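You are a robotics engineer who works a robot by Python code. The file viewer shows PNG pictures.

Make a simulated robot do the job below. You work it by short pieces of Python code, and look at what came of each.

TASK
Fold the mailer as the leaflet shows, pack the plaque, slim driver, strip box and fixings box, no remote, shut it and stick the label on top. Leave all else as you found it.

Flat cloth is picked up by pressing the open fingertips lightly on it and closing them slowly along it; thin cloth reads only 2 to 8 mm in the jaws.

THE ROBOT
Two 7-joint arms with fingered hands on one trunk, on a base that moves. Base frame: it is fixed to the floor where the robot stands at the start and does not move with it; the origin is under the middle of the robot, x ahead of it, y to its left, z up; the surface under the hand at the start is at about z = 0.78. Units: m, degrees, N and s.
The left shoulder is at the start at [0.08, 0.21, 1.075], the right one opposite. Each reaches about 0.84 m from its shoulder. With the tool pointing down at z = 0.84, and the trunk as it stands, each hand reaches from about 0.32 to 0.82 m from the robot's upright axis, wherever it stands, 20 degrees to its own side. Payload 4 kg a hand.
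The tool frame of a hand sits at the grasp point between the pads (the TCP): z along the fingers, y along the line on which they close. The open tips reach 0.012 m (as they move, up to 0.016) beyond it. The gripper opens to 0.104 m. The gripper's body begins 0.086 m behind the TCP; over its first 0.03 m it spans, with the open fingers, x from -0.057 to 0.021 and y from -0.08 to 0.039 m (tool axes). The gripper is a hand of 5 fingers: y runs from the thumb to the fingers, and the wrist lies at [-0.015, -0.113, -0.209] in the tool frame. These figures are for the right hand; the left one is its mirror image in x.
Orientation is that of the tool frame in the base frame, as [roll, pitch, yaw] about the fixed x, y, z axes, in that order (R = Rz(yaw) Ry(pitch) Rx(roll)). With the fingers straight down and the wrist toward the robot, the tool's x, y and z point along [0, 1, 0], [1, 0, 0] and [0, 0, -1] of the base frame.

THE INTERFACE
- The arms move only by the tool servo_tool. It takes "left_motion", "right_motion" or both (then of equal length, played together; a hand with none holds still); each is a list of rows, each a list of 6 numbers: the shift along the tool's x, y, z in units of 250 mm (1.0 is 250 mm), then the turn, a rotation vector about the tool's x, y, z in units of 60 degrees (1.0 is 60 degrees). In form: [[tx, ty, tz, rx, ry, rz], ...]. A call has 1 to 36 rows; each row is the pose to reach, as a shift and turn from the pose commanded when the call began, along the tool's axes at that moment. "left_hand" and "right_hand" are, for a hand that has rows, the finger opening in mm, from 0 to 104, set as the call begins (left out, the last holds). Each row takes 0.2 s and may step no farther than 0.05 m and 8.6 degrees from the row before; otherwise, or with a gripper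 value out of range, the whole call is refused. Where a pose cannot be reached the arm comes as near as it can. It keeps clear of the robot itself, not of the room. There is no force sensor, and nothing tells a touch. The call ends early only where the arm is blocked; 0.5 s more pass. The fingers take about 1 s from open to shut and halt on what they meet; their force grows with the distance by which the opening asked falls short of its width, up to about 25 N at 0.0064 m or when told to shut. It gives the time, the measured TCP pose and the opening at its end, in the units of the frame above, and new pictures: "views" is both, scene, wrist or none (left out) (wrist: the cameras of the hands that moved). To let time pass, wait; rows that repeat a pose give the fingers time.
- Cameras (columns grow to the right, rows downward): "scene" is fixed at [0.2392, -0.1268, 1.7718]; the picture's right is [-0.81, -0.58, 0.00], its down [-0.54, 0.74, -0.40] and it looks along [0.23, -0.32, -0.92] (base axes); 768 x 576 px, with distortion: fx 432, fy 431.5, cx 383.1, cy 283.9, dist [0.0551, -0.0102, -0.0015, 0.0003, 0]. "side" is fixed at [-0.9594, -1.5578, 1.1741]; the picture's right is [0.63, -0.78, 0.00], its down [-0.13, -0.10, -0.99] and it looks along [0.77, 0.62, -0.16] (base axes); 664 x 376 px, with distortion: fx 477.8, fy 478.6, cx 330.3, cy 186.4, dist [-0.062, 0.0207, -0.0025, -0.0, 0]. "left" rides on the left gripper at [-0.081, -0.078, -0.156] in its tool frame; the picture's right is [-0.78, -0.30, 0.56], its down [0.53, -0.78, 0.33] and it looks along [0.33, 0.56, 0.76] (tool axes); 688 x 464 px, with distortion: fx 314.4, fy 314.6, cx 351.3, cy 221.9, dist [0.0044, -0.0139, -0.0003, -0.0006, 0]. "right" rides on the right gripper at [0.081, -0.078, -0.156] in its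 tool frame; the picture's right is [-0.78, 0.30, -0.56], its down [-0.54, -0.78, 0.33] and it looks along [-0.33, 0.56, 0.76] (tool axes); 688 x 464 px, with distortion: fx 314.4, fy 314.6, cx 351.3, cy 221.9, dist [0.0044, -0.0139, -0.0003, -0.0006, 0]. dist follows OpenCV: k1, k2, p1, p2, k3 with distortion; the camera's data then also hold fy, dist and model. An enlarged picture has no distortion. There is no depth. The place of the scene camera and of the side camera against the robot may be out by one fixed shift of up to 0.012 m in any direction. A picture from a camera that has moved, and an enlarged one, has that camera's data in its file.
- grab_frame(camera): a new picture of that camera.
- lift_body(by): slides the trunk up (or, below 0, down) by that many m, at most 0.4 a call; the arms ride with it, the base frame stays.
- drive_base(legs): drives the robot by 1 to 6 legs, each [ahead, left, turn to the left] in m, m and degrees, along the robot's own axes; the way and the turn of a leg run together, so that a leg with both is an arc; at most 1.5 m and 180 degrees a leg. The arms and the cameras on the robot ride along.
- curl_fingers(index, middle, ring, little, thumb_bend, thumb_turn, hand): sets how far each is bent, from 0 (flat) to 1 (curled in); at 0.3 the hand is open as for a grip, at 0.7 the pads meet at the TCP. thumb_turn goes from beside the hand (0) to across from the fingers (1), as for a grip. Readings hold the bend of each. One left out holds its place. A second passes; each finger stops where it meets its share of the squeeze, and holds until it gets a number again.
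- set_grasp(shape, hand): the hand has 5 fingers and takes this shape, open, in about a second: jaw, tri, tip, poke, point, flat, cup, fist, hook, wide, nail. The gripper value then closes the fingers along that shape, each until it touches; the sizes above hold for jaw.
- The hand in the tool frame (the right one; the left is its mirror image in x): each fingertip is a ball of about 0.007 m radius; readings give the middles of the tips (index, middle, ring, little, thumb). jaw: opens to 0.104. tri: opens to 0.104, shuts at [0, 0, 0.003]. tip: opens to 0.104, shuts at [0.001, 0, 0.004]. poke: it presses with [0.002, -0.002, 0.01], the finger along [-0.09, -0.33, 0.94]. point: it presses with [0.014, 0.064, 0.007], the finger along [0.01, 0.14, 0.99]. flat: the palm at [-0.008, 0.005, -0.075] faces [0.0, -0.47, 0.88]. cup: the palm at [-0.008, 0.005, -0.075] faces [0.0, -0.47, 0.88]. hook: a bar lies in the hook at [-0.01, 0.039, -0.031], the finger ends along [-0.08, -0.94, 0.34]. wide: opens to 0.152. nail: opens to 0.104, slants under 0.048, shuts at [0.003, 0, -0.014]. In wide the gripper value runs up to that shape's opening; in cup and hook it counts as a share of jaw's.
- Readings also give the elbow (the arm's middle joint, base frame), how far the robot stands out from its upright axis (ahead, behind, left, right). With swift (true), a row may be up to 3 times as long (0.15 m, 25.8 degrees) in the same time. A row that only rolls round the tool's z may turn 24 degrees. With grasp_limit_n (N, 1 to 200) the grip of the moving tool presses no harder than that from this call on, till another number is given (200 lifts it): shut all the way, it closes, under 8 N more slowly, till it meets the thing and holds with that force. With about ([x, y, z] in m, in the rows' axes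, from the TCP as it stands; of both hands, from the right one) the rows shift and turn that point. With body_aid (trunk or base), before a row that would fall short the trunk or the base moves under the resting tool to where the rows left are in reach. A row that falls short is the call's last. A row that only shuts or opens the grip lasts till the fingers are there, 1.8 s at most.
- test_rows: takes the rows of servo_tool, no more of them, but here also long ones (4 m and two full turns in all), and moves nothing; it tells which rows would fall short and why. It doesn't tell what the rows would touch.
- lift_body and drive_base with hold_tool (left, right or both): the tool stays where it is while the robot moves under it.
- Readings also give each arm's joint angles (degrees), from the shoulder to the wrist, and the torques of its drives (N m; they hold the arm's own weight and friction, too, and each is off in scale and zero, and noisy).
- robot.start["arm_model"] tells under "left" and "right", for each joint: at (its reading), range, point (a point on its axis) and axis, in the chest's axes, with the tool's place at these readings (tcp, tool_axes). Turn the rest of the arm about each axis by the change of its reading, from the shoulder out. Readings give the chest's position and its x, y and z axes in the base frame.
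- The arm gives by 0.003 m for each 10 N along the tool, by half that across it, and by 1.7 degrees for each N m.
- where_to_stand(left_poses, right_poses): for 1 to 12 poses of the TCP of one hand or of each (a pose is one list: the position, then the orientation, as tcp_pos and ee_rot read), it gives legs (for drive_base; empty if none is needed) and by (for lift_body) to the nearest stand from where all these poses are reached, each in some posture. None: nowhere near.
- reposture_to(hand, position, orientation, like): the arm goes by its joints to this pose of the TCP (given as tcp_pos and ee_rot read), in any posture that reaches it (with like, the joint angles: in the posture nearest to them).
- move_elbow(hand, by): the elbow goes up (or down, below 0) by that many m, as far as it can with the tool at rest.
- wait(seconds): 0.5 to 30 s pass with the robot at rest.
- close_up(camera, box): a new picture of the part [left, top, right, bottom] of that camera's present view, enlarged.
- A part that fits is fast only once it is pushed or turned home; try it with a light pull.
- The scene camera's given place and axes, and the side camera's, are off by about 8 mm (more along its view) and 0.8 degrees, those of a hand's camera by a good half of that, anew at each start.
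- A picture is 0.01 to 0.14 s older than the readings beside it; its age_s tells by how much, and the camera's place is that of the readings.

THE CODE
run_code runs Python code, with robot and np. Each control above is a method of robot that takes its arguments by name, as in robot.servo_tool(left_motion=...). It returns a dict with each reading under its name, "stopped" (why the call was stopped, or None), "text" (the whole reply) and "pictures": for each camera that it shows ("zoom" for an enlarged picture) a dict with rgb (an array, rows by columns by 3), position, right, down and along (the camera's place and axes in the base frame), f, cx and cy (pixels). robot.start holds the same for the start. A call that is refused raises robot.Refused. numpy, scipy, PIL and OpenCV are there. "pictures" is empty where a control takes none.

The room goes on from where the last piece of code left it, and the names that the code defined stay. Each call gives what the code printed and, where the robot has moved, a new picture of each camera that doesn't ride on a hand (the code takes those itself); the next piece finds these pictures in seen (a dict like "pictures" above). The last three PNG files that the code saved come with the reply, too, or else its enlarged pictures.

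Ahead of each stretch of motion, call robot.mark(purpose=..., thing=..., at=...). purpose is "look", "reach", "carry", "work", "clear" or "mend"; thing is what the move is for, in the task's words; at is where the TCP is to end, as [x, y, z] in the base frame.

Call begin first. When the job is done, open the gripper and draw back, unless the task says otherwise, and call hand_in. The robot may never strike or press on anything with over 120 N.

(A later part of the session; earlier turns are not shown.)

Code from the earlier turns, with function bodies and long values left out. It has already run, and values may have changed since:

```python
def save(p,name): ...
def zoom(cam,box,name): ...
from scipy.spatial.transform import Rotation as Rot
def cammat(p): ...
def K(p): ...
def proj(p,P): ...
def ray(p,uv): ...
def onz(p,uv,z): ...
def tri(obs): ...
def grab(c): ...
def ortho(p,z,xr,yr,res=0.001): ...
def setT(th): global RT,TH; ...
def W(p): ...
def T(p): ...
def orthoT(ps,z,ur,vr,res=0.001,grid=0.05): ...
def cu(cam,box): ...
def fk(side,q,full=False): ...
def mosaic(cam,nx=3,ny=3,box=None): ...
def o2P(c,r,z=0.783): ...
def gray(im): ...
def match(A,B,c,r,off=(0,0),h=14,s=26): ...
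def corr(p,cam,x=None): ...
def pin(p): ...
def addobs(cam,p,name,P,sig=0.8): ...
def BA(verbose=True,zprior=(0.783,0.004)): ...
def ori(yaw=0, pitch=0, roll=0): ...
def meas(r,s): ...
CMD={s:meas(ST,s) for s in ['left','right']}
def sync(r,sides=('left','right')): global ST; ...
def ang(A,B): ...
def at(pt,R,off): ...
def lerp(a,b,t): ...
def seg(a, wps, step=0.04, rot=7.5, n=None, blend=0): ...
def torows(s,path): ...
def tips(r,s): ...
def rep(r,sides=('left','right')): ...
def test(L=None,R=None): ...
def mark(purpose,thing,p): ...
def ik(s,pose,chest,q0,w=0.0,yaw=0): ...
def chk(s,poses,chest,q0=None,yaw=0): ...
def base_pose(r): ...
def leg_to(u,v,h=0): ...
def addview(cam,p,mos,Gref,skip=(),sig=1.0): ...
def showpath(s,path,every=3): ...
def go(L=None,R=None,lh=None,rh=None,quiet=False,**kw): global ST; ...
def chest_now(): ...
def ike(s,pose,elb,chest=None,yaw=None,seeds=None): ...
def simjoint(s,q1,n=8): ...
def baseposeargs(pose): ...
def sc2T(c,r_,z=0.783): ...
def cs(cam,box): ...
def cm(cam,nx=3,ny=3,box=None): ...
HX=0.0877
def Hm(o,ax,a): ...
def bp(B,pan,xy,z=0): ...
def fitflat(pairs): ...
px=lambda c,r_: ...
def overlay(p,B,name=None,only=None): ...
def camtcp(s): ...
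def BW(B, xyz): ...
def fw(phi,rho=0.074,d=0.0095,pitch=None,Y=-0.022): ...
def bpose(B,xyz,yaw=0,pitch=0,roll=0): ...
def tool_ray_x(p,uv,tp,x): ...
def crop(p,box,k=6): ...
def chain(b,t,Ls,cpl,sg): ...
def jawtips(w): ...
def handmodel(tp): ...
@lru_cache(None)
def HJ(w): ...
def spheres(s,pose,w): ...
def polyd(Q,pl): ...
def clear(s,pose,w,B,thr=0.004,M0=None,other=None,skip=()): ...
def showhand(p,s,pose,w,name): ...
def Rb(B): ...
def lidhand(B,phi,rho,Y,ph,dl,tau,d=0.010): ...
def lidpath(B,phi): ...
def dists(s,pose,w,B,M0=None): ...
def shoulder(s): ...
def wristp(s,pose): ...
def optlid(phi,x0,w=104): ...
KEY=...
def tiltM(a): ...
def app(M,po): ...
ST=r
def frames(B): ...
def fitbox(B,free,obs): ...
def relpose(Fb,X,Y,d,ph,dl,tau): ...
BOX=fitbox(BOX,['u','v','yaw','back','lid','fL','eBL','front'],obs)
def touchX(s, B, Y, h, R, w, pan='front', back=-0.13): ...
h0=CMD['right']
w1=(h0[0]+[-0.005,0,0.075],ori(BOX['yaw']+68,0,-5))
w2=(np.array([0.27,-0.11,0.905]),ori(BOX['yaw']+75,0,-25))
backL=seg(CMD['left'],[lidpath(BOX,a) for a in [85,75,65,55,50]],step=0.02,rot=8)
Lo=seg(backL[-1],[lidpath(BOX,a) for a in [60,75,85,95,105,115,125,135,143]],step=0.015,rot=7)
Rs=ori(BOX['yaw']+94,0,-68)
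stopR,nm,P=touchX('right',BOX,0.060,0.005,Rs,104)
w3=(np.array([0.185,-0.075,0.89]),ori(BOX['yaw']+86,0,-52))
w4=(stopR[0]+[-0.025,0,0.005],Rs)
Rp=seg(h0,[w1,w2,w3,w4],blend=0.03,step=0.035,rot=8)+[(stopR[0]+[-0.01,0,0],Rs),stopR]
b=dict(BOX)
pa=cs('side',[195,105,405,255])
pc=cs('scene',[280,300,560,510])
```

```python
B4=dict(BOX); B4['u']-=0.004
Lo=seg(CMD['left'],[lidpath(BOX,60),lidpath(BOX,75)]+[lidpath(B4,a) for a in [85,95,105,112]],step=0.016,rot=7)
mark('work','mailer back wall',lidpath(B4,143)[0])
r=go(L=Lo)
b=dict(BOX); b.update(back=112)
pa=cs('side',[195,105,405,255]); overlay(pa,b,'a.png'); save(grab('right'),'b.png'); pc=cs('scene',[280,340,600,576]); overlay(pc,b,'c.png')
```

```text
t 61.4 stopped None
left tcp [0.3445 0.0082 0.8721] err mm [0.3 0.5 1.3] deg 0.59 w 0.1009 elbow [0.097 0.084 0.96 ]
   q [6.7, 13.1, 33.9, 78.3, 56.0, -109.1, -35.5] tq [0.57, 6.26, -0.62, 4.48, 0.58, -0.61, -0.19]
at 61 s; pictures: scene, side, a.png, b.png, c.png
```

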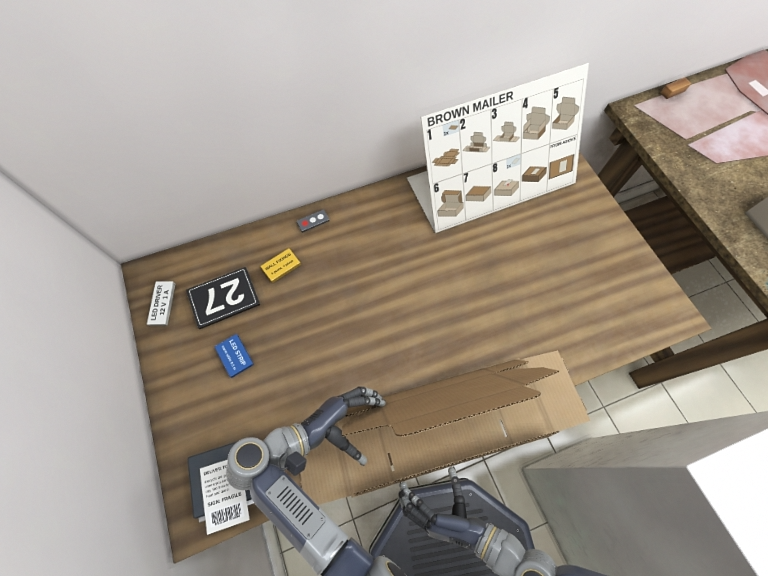

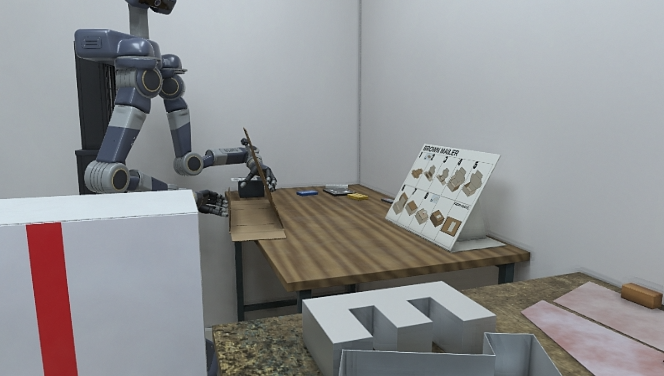

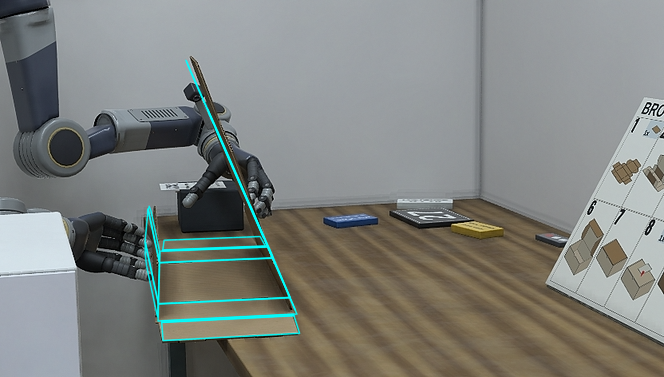

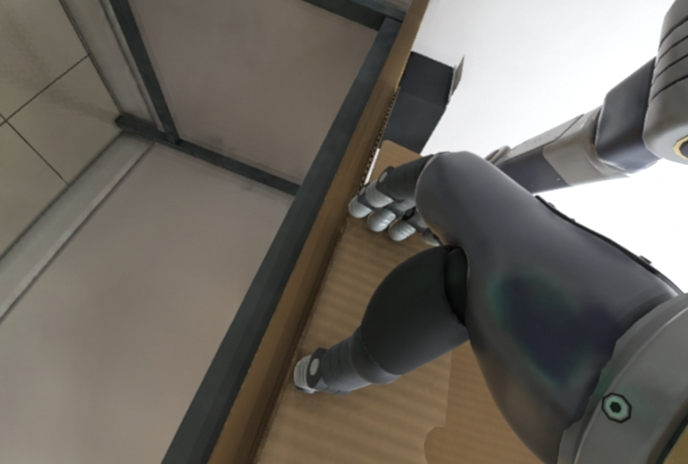

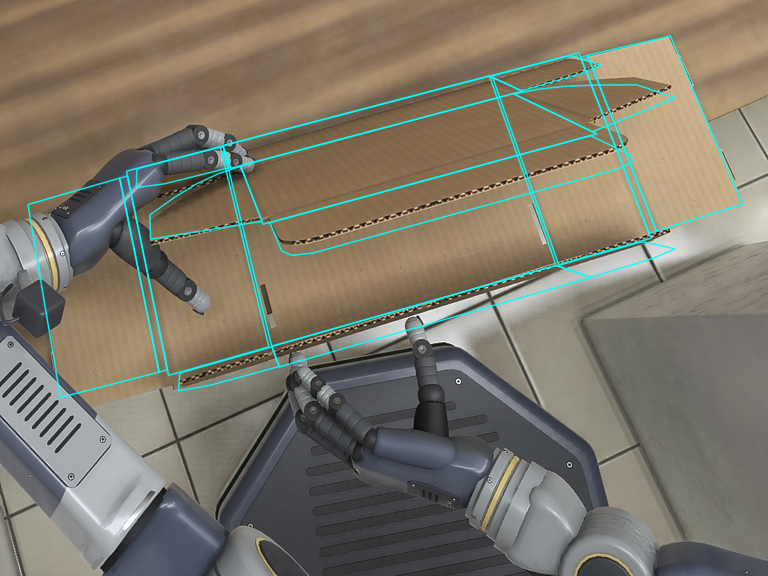

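```python
KEY=np.vstack([KEY[:-1],[147,0.097,0.113,141,-42,34]])
b=dict(B4); b.update(back=146,lid=4); print(clear('left',lidpath(B4,146),100,b,0.012,other=('right',CMD['right'],90)),'|',clear('right',CMD['right'],90,b,0.03,skip=('front','base','eFL')))
Lo=seg(CMD['left'],[lidpath(B4,a) for a in [120,130,140,146]],step=0.014,rot=6)
r=go(L=Lo)
b=dict(BOX); b.update(back=145)
pa=cs('side',[195,105,405,255]); overlay(pa,b,'a.png'); save(grab('left'),'b.png'); pc=cs('scene',[280,340,600,576]); overlay(pc,b,'c.png')
```

```text
indexT/back:5 middleT/back:-3 ringT/back:-1 indexM/lid:10 indexT/lid:-1 middleT/lid:-1 indexM/fL:10 indexT/fL:4 middleT/fL:0 thumbP/fL:2 thumbT/eFL:11 middleT/eBL:2 ringM/eBL:11 ringT/eBL:-1 littleT/eBL:9 | indexT/oL:22 middleT/oL:21
t 63.0 stopped None
left tcp [0.3051 0.0144 0.8305] err mm [ 1.7 -1.1  5.3] deg 1.31 w 0.1014 elbow [0.002 0.096 0.957]
   q [4.5, -4.7, 33.2, 87.5, 68.3, -94.8, -63.7] tq [-0.37, 0.14, -1.1, 3.05, -0.71, -0.77, -0.31]
at 64 s; pictures: scene, side, a.png, b.png, c.png
```

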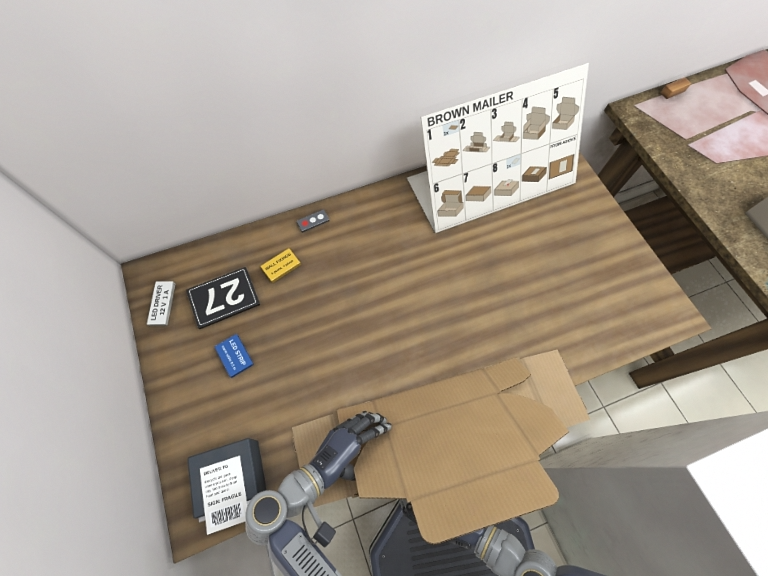

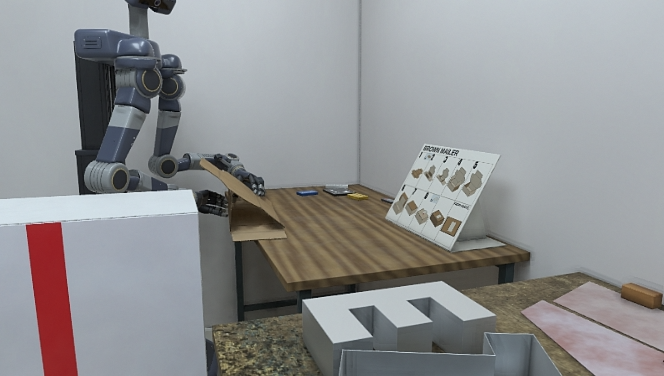

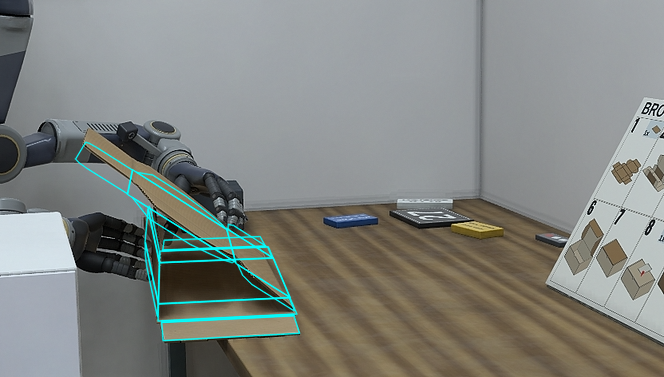

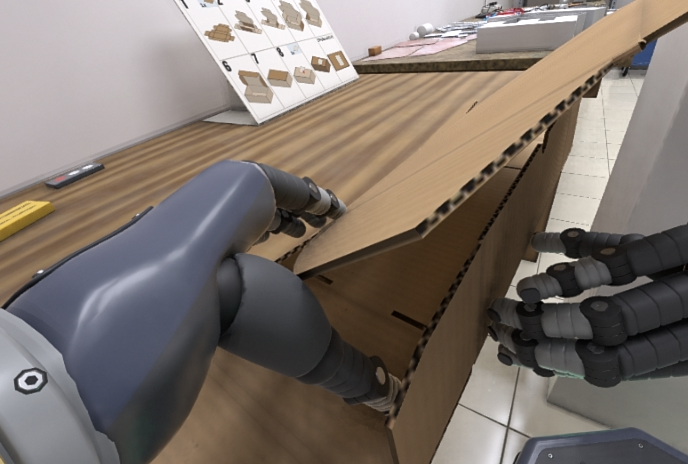

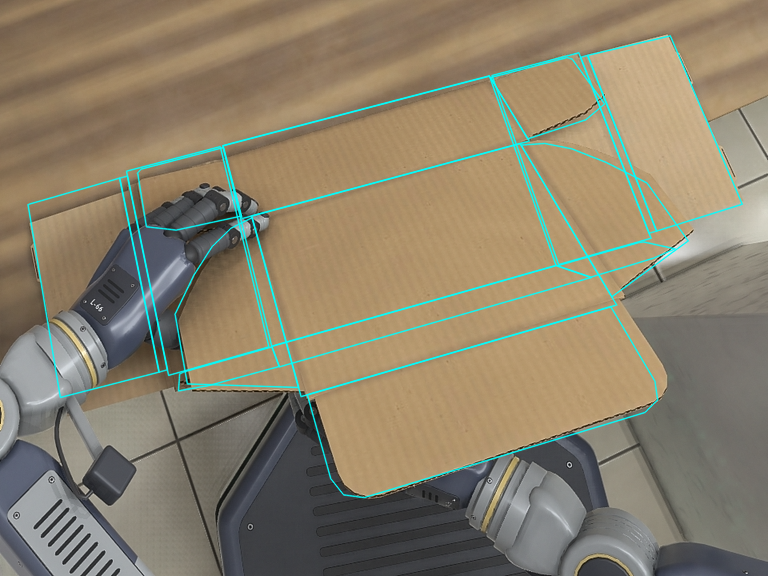

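```python
def lidback(B,a,d): return lidhand(B,a,*[np.interp(a,KEY[:,0],KEY[:,i]) for i in range(1,6)],d=d)
Lo=seg(CMD['left'],[lidpath(B4,a) for a in [135,120,105,95]]+[lidback(B4,85,0.016)],step=0.02,rot=8)
mark('clear','mailer back wall',Lo[-1][0])
r=go(L=Lo)
pa=cs('side',[195,105,405,255]); save(pa,'a.png'); save(grab('left'),'b.png'); pc=cs('scene',[280,320,600,560]); save(pc,'c.png')
```

```text
t 65.9 stopped None
left tcp [ 0.3959 -0.0011  0.894 ] err mm [ 0.  -2.9  0.7] deg 0.26 w 0.1038 elbow [0.179 0.086 0.984]
   q [11.0, 29.5, 31.5, 58.8, 45.6, -114.6, -15.9] tq [0.59, 10.81, -0.61, 5.07, 0.95, -0.25, -0.18]
at 66 s; pictures: scene, side, a.png, b.png, c.png
```

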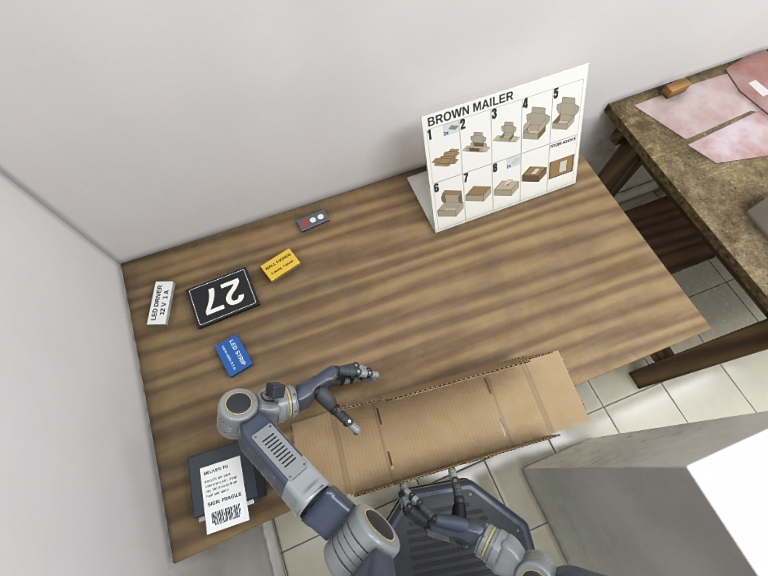

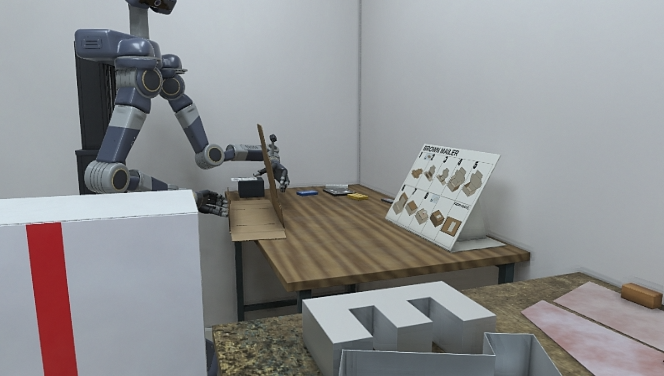

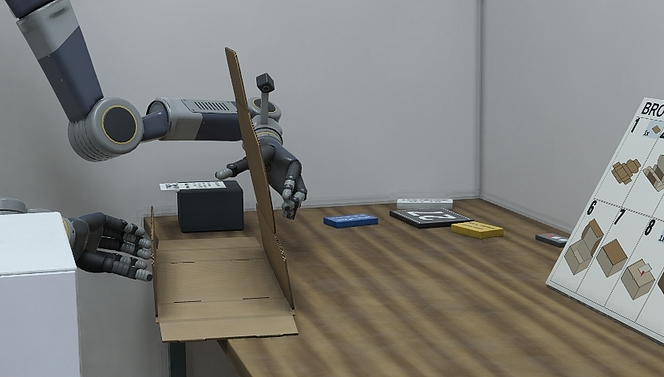

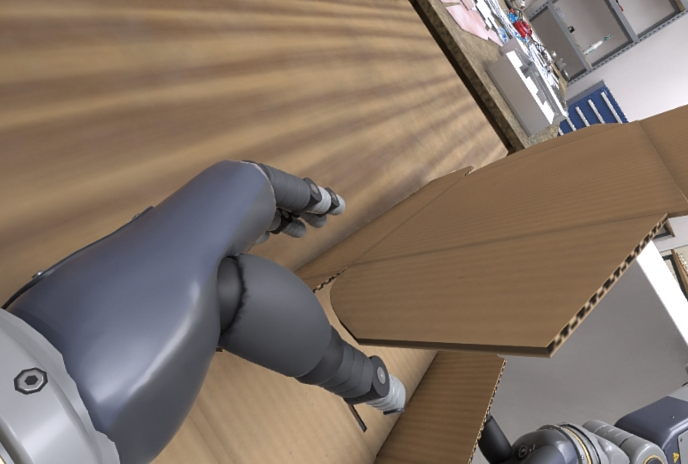

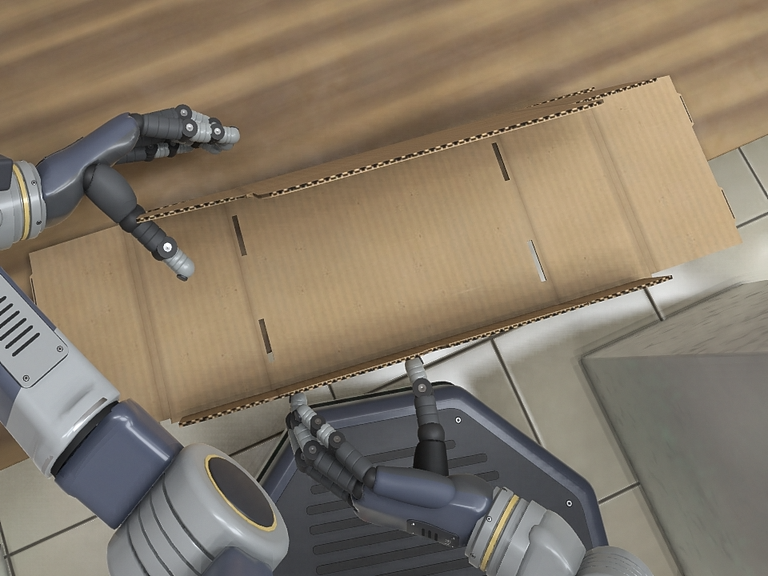

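```python
pl=corr(grab('left'),'left')
obs=[(pc,(30,253),'iL',(0.081,0.3146)),(pc,(741,241),'iR',(-0.081,-0.3146)),(pc,(668,76),'iR',(0.081,-0.3146)),(pc,(672,277),'eFR',(-0.1567,-0.2124)),(pc,(179,422),'eFL',(-0.1567,0.2124)),(pc,(594,90),'eBR',(0.1567,-0.2124)),(pc,(657,80),'fR',(0.31,-0.2012)),(pc,(137,221),'fL',(0.31,0.2012)),
(pa,(297,332),'iR',(0.081,-0.3146)),(pa,(160,341),'iR',(-0.081,-0.3146)),(pa,(233,51),'tuck',(0.424,-0.105)),(pa,(285,262),'eBR',(0.1567,-0.2124)),(pl,(551,355),'fL',(0.31,0.2012)),(pl,(356,344),'fL',(0.2491,0.2012))]
b=dict(BOX); b.update(back=100)
BOX=fitbox(b,['u','v','yaw','back','lid','fL','front'],obs)
overlay(pa,BOX,'a.png'); overlay(pc,BOX,'b.png'); overlay(pl,BOX,'c.png')
```

```text
{'u': 0.3106, 'v': -0.1368, 'yaw': -6.819, 'back': 98.7313, 'lid': 2.591, 'fL': -1.2062, 'front': 89.7323} res mm [-2.4 -0.3  1.7  3.1  0.9 -0.1 -0.8 -0.5 -1.4  1.7  0.3 -0.8  0.3  0.5
 -1.   0.8  1.   0.7  1.7 -0.8  0.8  1.3 -0.5 -2.1  4.  -0.4  1.7 -1.6]
at 66 s; pictures: a.png, b.png, c.png
```

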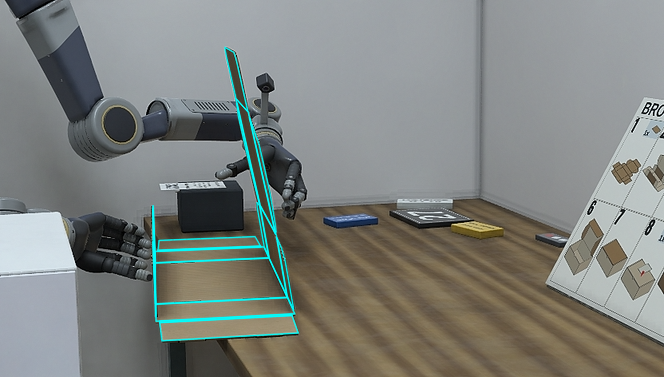

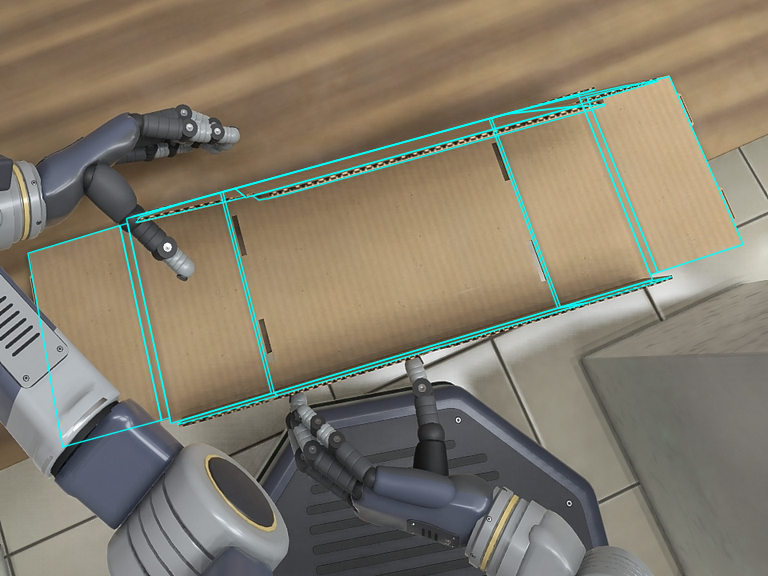

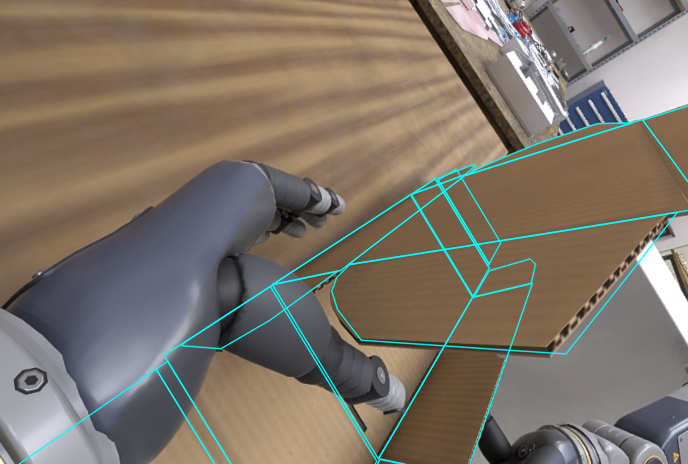

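```python
def lidpinch(B,rho=0.123,Y=0.141,dl=-6,tau=21):
    F=frames(B)['lid']; R=np.array([[-1,0,0],[0,0,-1],[0,-1,0]]).T@Rot.from_euler('y',tau,degrees=True).as_matrix()@Rot.from_euler('x',-dl,degrees=True).as_matrix()
    return at((F@[HX+rho,Y,-0.0015,1])[:3],F[:3,:3]@R,[0,0,0.003])
lp0=lidpinch(BOX)
path=seg(CMD['left'],[lp0],step=0.015,rot=7)
for po in path: print(clear('left',po,80,BOX,0.005))
print('shut',clear('left',lp0,3,BOX,0.005))
rot=[]
for t in np.linspace(0,1,7)[1:]:
    b=dict(BOX); b.update(back=BOX['back']-4*t,lid=BOX['lid']-40*t); rot.append(lidpinch(b))
print(np.linalg.norm(wristp('left',rot[-1])-shoulder('left')),wristp('left',lp0))
test(L=path+rot)
```

```text
shut indexT/fL:0 middleT/fL:0 ringT/fL:1 thumbT/fL:0
0.4566826645704263 [0.32042339 0.21874598 0.95138253]
every row is in reach
left fingertips at the last pose, as now bent (base frame): [[0.391, -0.274, 0.871], [0.388, -0.265, 0.856], [0.388, -0.253, 0.844], [0.401, -0.233, 0.838], [0.323, -0.2, 0.933]]
at 66 s; pictures: scene, side
```

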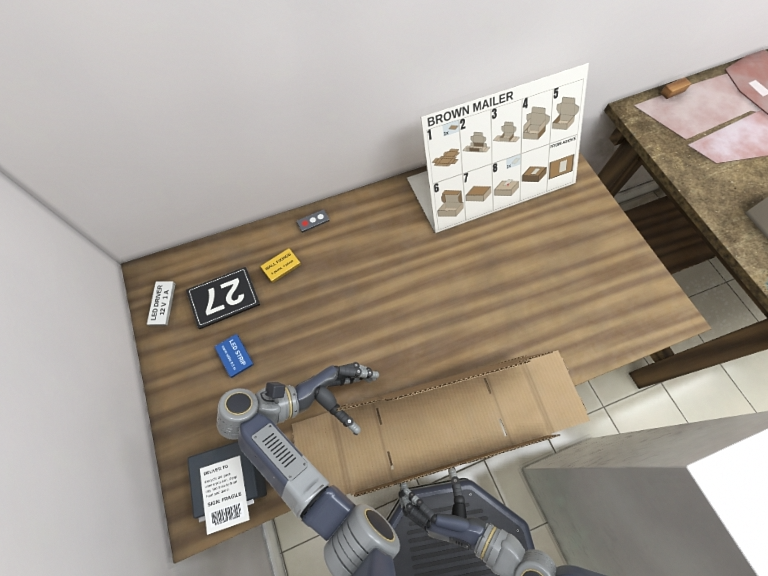

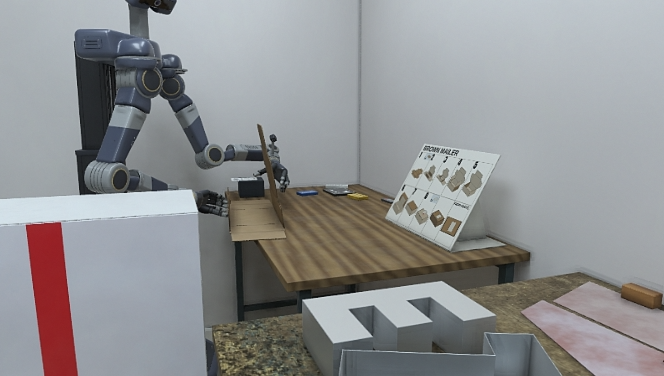

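```python
sh=lambda po,d:(po[0]+po[1]@np.array(d,float),po[1])
path=seg(CMD['left'],[sh(lp0,[0,0.002,0])],step=0.015,rot=7); rot=[sh(p_,[0,0.002,0]) for p_ in rot]
mark('work','mailer lid',rot[-1][0])
r=go(L=path,lh=60,quiet=True); r=go(L=[path[-1]],lh=0,quiet=True); print(r['left_fingertips'])
r=go(L=rot); print(r['left_fingertips'])
b=dict(BOX); b.update(back=95,lid=-30)
pa=cs('side',[195,105,405,255]); overlay(pa,b,'a.png'); save(grab('left'),'b.png'); pc=cs('scene',[280,250,600,490]); overlay(pc,b,'c.png')
```

```text
[[-0.0103, 0.0013, 0.0041], [0.0096, 0.0019, 0.0037], [0.0279, 0.0005, 0.0006], [0.0416, 0.0026, -0.0119], [-0.0008, -0.0118, 0.0029]]
t 72.0 stopped None
left tcp [ 0.4323 -0.0069  0.9008] err mm [ 1.9 -0.3  1.9] deg 0.77 w 0.0 elbow [0.147 0.076 0.97 ]
   q [4.1, 23.3, 36.0, 73.4, 44.3, -102.9, 15.5] tq [-0.19, 6.48, -1.15, 4.58, 0.0, -0.72, 0.07]
[[-0.0047, -0.0002, 0.0027], [0.0117, 0.0025, 0.0055], [0.0277, 0.0022, 0.0007], [0.0424, 0.0009, -0.0131], [0.0008, -0.0113, 0.0033]]
at 72 s; pictures: scene, side, a.png, b.png, c.png
```

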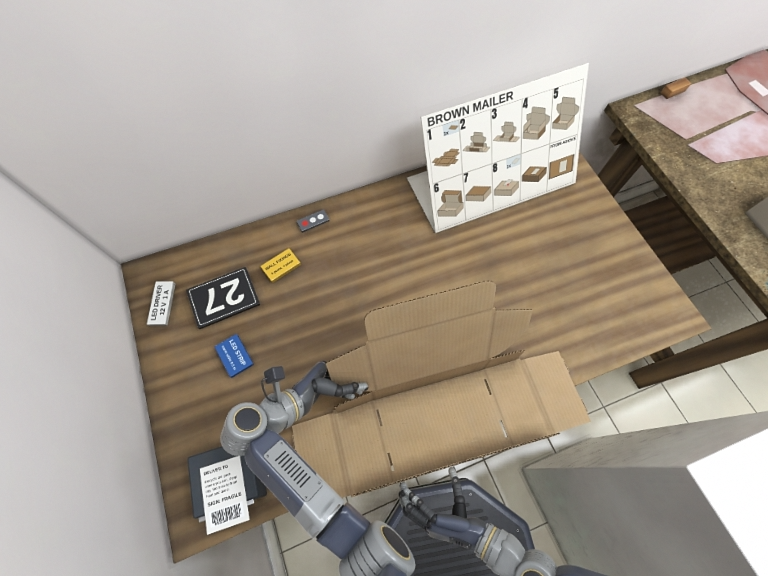

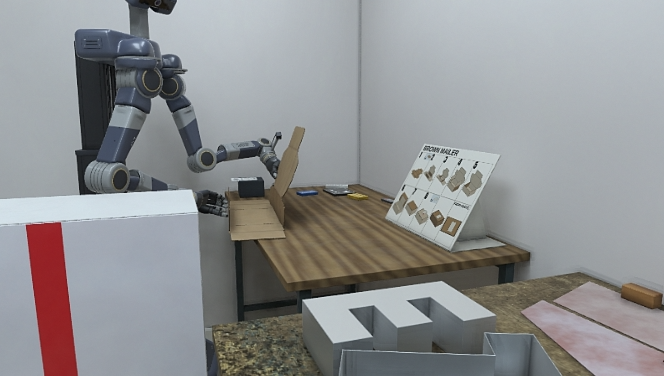

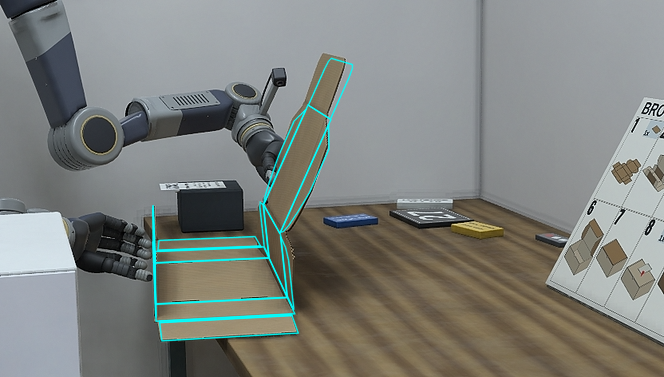

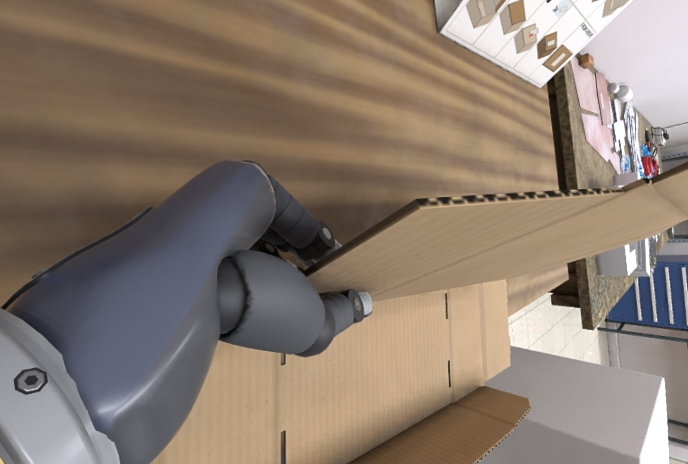

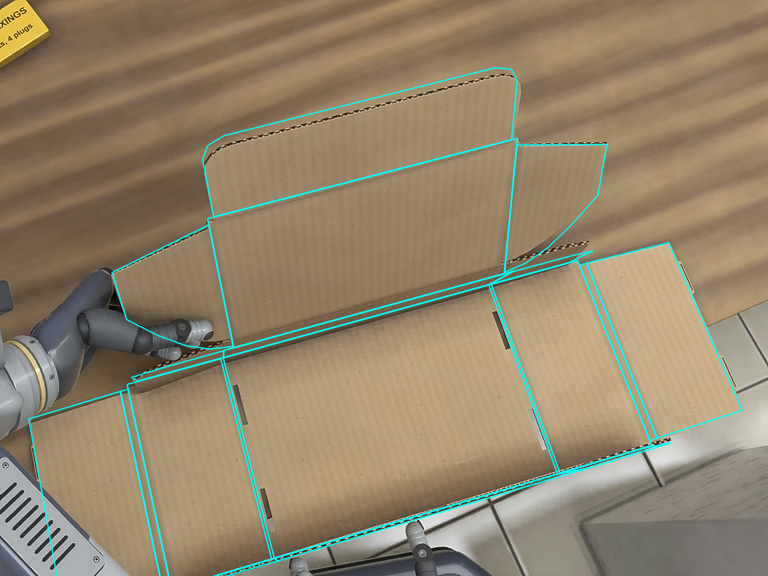

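```python
BOX.update(back=92,lid=-20,fL=0,front=86)
rel=rot[-2]
out=sh(rel,[0,0,-0.075])
Lp=[rel,rel,rel,rel]+seg(rel,[out],step=0.025)
holdR=bpose(BOX,[0.004,-0.062,0.0115-0.006],72,0)
s0=CMD['right']
Rp=seg(s0,[(s0[0]+[-0.03,-0.005,0.01],s0[1]),(np.array([0.18,-0.10,0.895]),ori(BOX['yaw']+86,0,-48)),(np.array([0.265,-0.17,0.91]),ori(BOX['yaw']+76,0,-18)),(holdR[0]+[-0.004,0,0.09],ori(BOX['yaw']+72,0,-3)),(holdR[0]+[0,0,0.016],holdR[1])],blend=0.03,step=0.035,rot=8)+[holdR]
print([clear('right',po,90,BOX,0.008,other=('left',out,104)) for po in Rp],(holdR[0]+np.array(jawtips(90))@holdR[1].T).round(3))
print([clear('left',po,80,BOX,0.004) for po in Lp[3:]])
Rp=[s0]*2+Rp
test(L=Lp,R=Rp)
```

```text
['', '', '', '', '', '', '', '', '', '', '', '', 'indexT/base:-5 middleT/base:-5 ringT/base:-2 thumbT/base:-5 indexT/table:-2 middleT/table:-2 ringT/table:1 thumbT/table:-2'] [[ 0.324 -0.149  0.785]
 [ 0.339 -0.156  0.785]
 [ 0.355 -0.162  0.788]
 [ 0.368 -0.17   0.805]
 [ 0.285 -0.247  0.786]]
['', '', '', '']
every row is in reach
left fingertips at the last pose, as now bent (base frame): [[0.412, -0.195, 0.925], [0.411, -0.189, 0.909], [0.413, -0.177, 0.896], [0.422, -0.161, 0.889], [0.405, -0.184, 0.925]]
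right fingertips at the last pose, as now bent (base frame): [[0.193, -0.299, 0.786], [0.202, -0.313, 0.786], [0.211, -0.326, 0.79], [0.218, -0.34, 0.806], [0.107, -0.361, 0.786]]
at 72 s; pictures: scene, side
```

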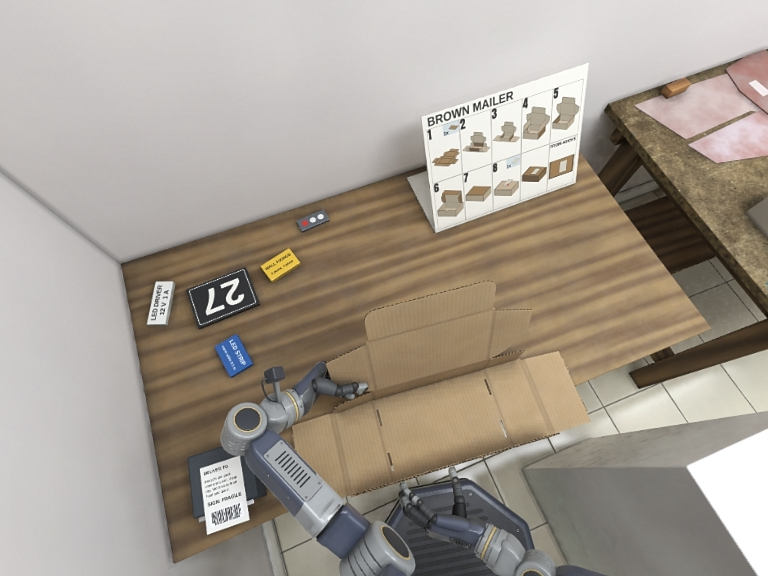

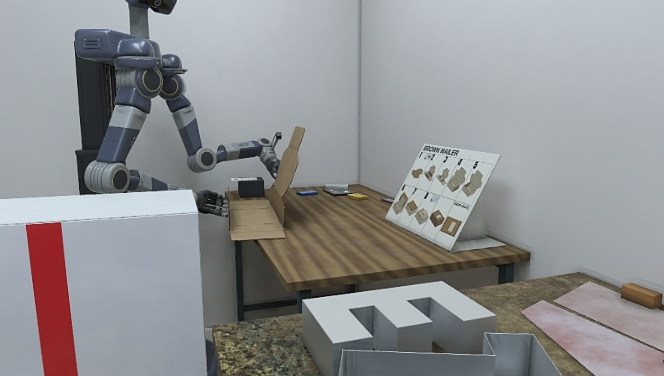

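```python
def pred(s,path,q0=None,w=0.0):
    c,y=chest_now(); q=np.array(ST[s+'_joint angles'] if q0 is None else q0,float); E=[]; Q=[]
    for po in path:
        q,e,pts=ik(s,po,c,q,w,y); E.append(pts[3]); Q.append(np.r_[q,e])
    return np.array(E),np.array(Q)
old=seg(h0,[w1,w2,w3,w4],blend=0.03,step=0.035,rot=8)+[stopR]
for w in [0,0.1,0.3]:
    E,Q=pred('right',old,[-28.2,7.3,4.2,88.2,27.8,-69,-50.2],w); print(w,Q[-1].round(0),E[-1].round(3),E[:,1].min().round(3))
    E,Q=pred('right',Rp,None,w); print('   next',Q[-1].round(0),E[::2].round(2).tolist())
pa=cs('side',[170,175,230,225]); pc=cs('scene',[650,420,750,500]); save(pa,'a.png'); save(pc,'b.png')
```

```text
0 [ -60.  -22.  -10.   88. -106.  -22.   34.    0.] [-0.131 -0.405  0.983] -0.415
   next [-46.  10.  39.  87.  29. -82. -72.   0.] [[-0.14, -0.4, 0.98], [-0.16, -0.41, 1.0], [-0.14, -0.44, 1.0], [-0.13, -0.43, 0.99], [-0.1, -0.36, 0.96], [-0.04, -0.29, 0.95], [-0.02, -0.27, 0.96], [-0.02, -0.28, 0.96]]
0.1 [ -60.  -22.  -10.   88. -106.  -22.   34.    0.] [-0.131 -0.405  0.983] -0.415
   next [-46.  10.  38.  87.  29. -82. -72.   0.] [[-0.14, -0.4, 0.98], [-0.16, -0.41, 1.0], [-0.14, -0.44, 1.0], [-0.13, -0.42, 0.99], [-0.1, -0.36, 0.96], [-0.04, -0.29, 0.95], [-0.02, -0.27, 0.96], [-0.02, -0.28, 0.96]]
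0.3 [ -60.  -22.  -10.   88. -107.  -22.   34.    0.] [-0.132 -0.405  0.983] -0.414
   next [-41.   9.  32.  87.  30. -82. -71.   0.] [[-0.14, -0.4, 0.98], [-0.16, -0.41, 1.0], [-0.14, -0.44, 1.0], [-0.13, -0.42, 0.99], [-0.1, -0.35, 0.96], [-0.04, -0.29, 0.95], [-0.02, -0.28, 0.96], [-0.02, -0.28, 0.96]]
at 72 s; pictures: a.png, b.png
```

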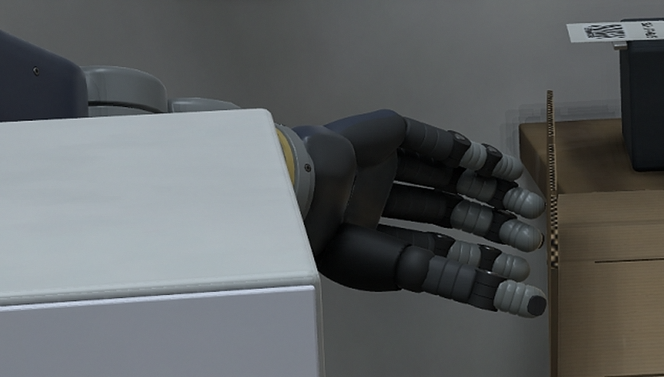

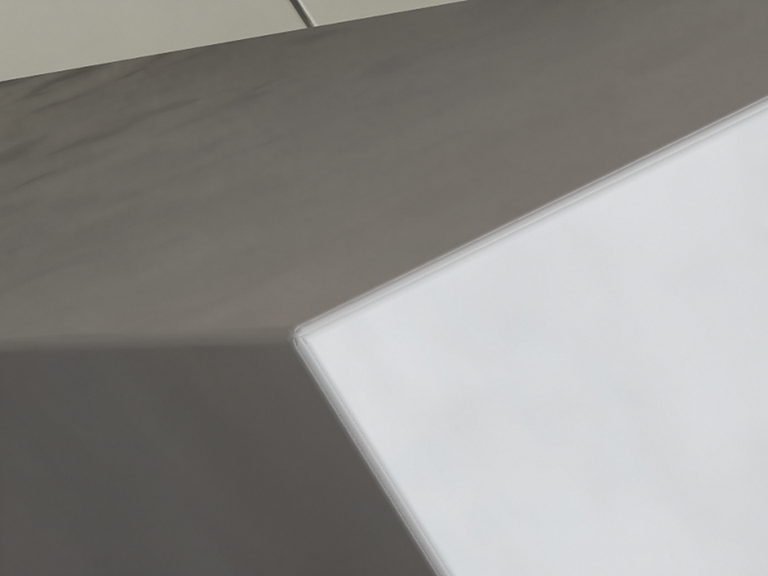

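```python
X,e=tri([(pa,(268,111)),(pc,(297,337))]); print('crate corner',T(X).round(3),e)
mark('clear','mailer lid',out[0])
r=go(L=[rel],lh=None,quiet=True)
r=go(L=[rel,rel,rel]+seg(rel,[out],step=0.025),R=[s0]*3+seg(s0,[(s0[0]+[-0.035,-0.005,0.01],s0[1])],n=3),lh=80,quiet=True)
def lift(by,**k):
    global ST
    z0=T(ST['chest position'])[2]; r=robot.lift_body(by=by,**k); ST=r
    for s in CMD:
        if k.get('hold_tool') not in (s,'both'): CMD[s]=(CMD[s][0]+[0,0,by],CMD[s][1])
    rep(r); return r
r=lift(0.07)
pa=cs('side',[195,105,405,255]); overlay(pa,BOX,'a.png'); pc=cs('scene',[280,280,600,520]); overlay(pc,BOX,'c.png')
```

```text
crate corner [ 0.082 -0.473  0.948] [0.0003405187485667951, 0.0003405187485666758]
t 77.2 stopped None
left tcp [0.4511 0.0611 0.9899] err mm [-1.1  0.2 -2.4] deg 0.55 w 0.0817 elbow [0.183 0.096 1.056]
   q [14.4, 30.4, 38.2, 67.7, 41.1, -108.8, 4.6] tq [0.17, 10.42, -1.15, 5.37, 1.09, -0.25, -0.07]
right tcp [ 0.179  -0.0714  0.8689] err mm [-0.7 -2.1  0.9] deg 0.23 w 0.088 elbow [-0.161 -0.419  1.064]
   q [-55.2, -27.4, -16.8, 92.1, -109.5, -24.7, 34.0] tq [1.48, -0.09, -0.89, 6.37, -0.36, -0.2, -0.1]
at 77 s; pictures: scene, side, a.png, c.png
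```

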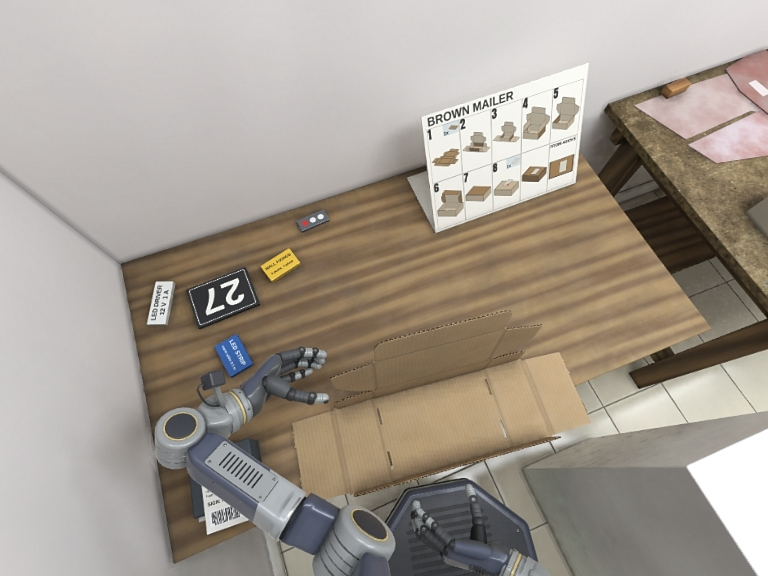

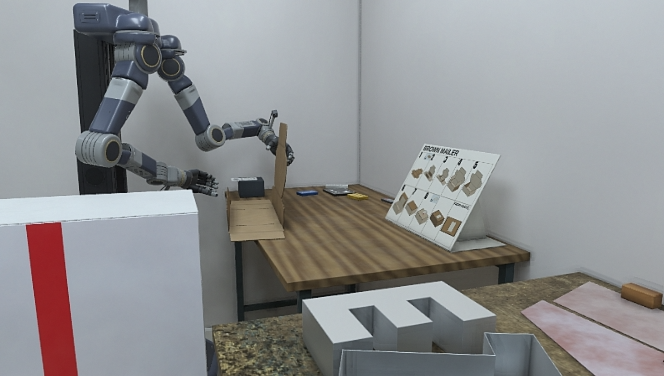

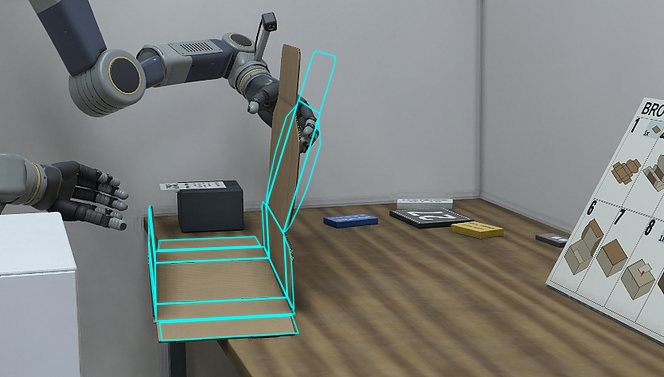

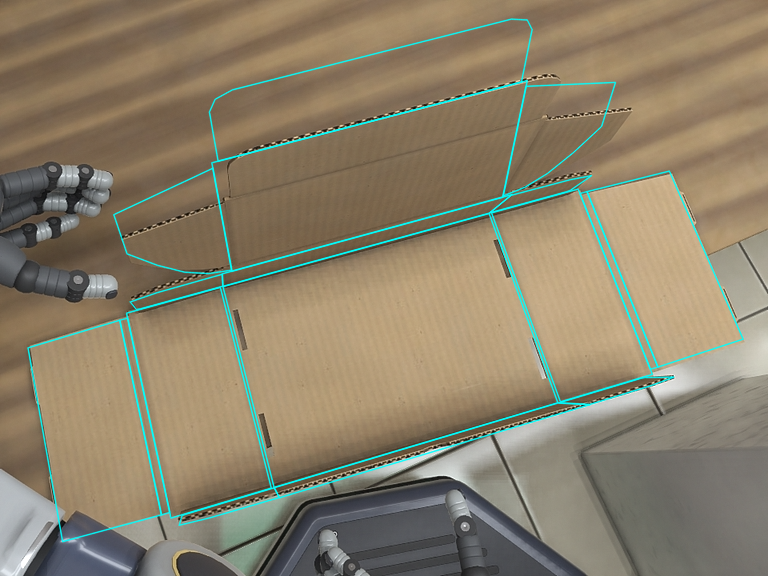

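```python
obs=[(pc,(29,348),'iL',(0.081,0.3146)),(pc,(670,172),'iR',(0.081,-0.3146)),(pc,(742,338),'iR',(-0.081,-0.3146)),(pc,(674,377),'eFR',(-0.1567,-0.2124)),(pc,(180,519),'eFL',(-0.1567,0.2124)),(pc,(591,173),'eBR',(0.1567,-0.2124)),(pc,(631,110),'fR',(0.31,-0.2012)),(pc,(122,238),'fL',(0.31,0.2012)),(pc,(131,300),'eBL',(0.1567,0.2124)),
(pa,(298,332),'iR',(0.081,-0.3146)),(pa,(160,341),'iR',(-0.081,-0.3146))]
BOX=fitbox(BOX,['u','v','yaw','back','lid','fL','front'],obs)
mark('reach','mailer rear left ear',BW(BOX,[0.06,0.2,0.07]))
r=robot.set_grasp(shape='point',hand='left'); ST=r; print(r['left_bend'],r['left_fingertips'],r['left_grip_width'])
PTL=handmodel([np.array(t)*[-1,1,1] for t in r['left_fingertips']])
pc=cs('scene',[200,320,360,440]); showhand(pc,'left',CMD['left'],PTL,'a.png'); save(pc,'b.png'); save(grab('left'),'c.png')
```

```text
{'u': 0.31, 'v': -0.1377, 'yaw': -6.8207, 'back': 90.3878, 'lid': -6.2794, 'fL': -4.5232, 'front': 87.2867} res mm [-0.3 -0.3  0.  -1.1  2.   1.1 -0.1 -1.8 -0.4  3.6  0.5  0.4  0.8 -0.2
 -1.6  0.1 -0.5 -0.4 -0.7  1.   1.2 -0.5]
[0.27, 0.96, 0.97, 0.96, 0.97, 0.59] [[-0.0146, 0.0642, -0.0005], [0.01, -0.0078, -0.0523], [0.025, -0.0108, -0.0582], [0.0368, -0.011, -0.0599], [-0.0184, 0.0324, -0.0252]] 0.0
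at 79 s; pictures: scene, side, a.png, b.png, c.png
```

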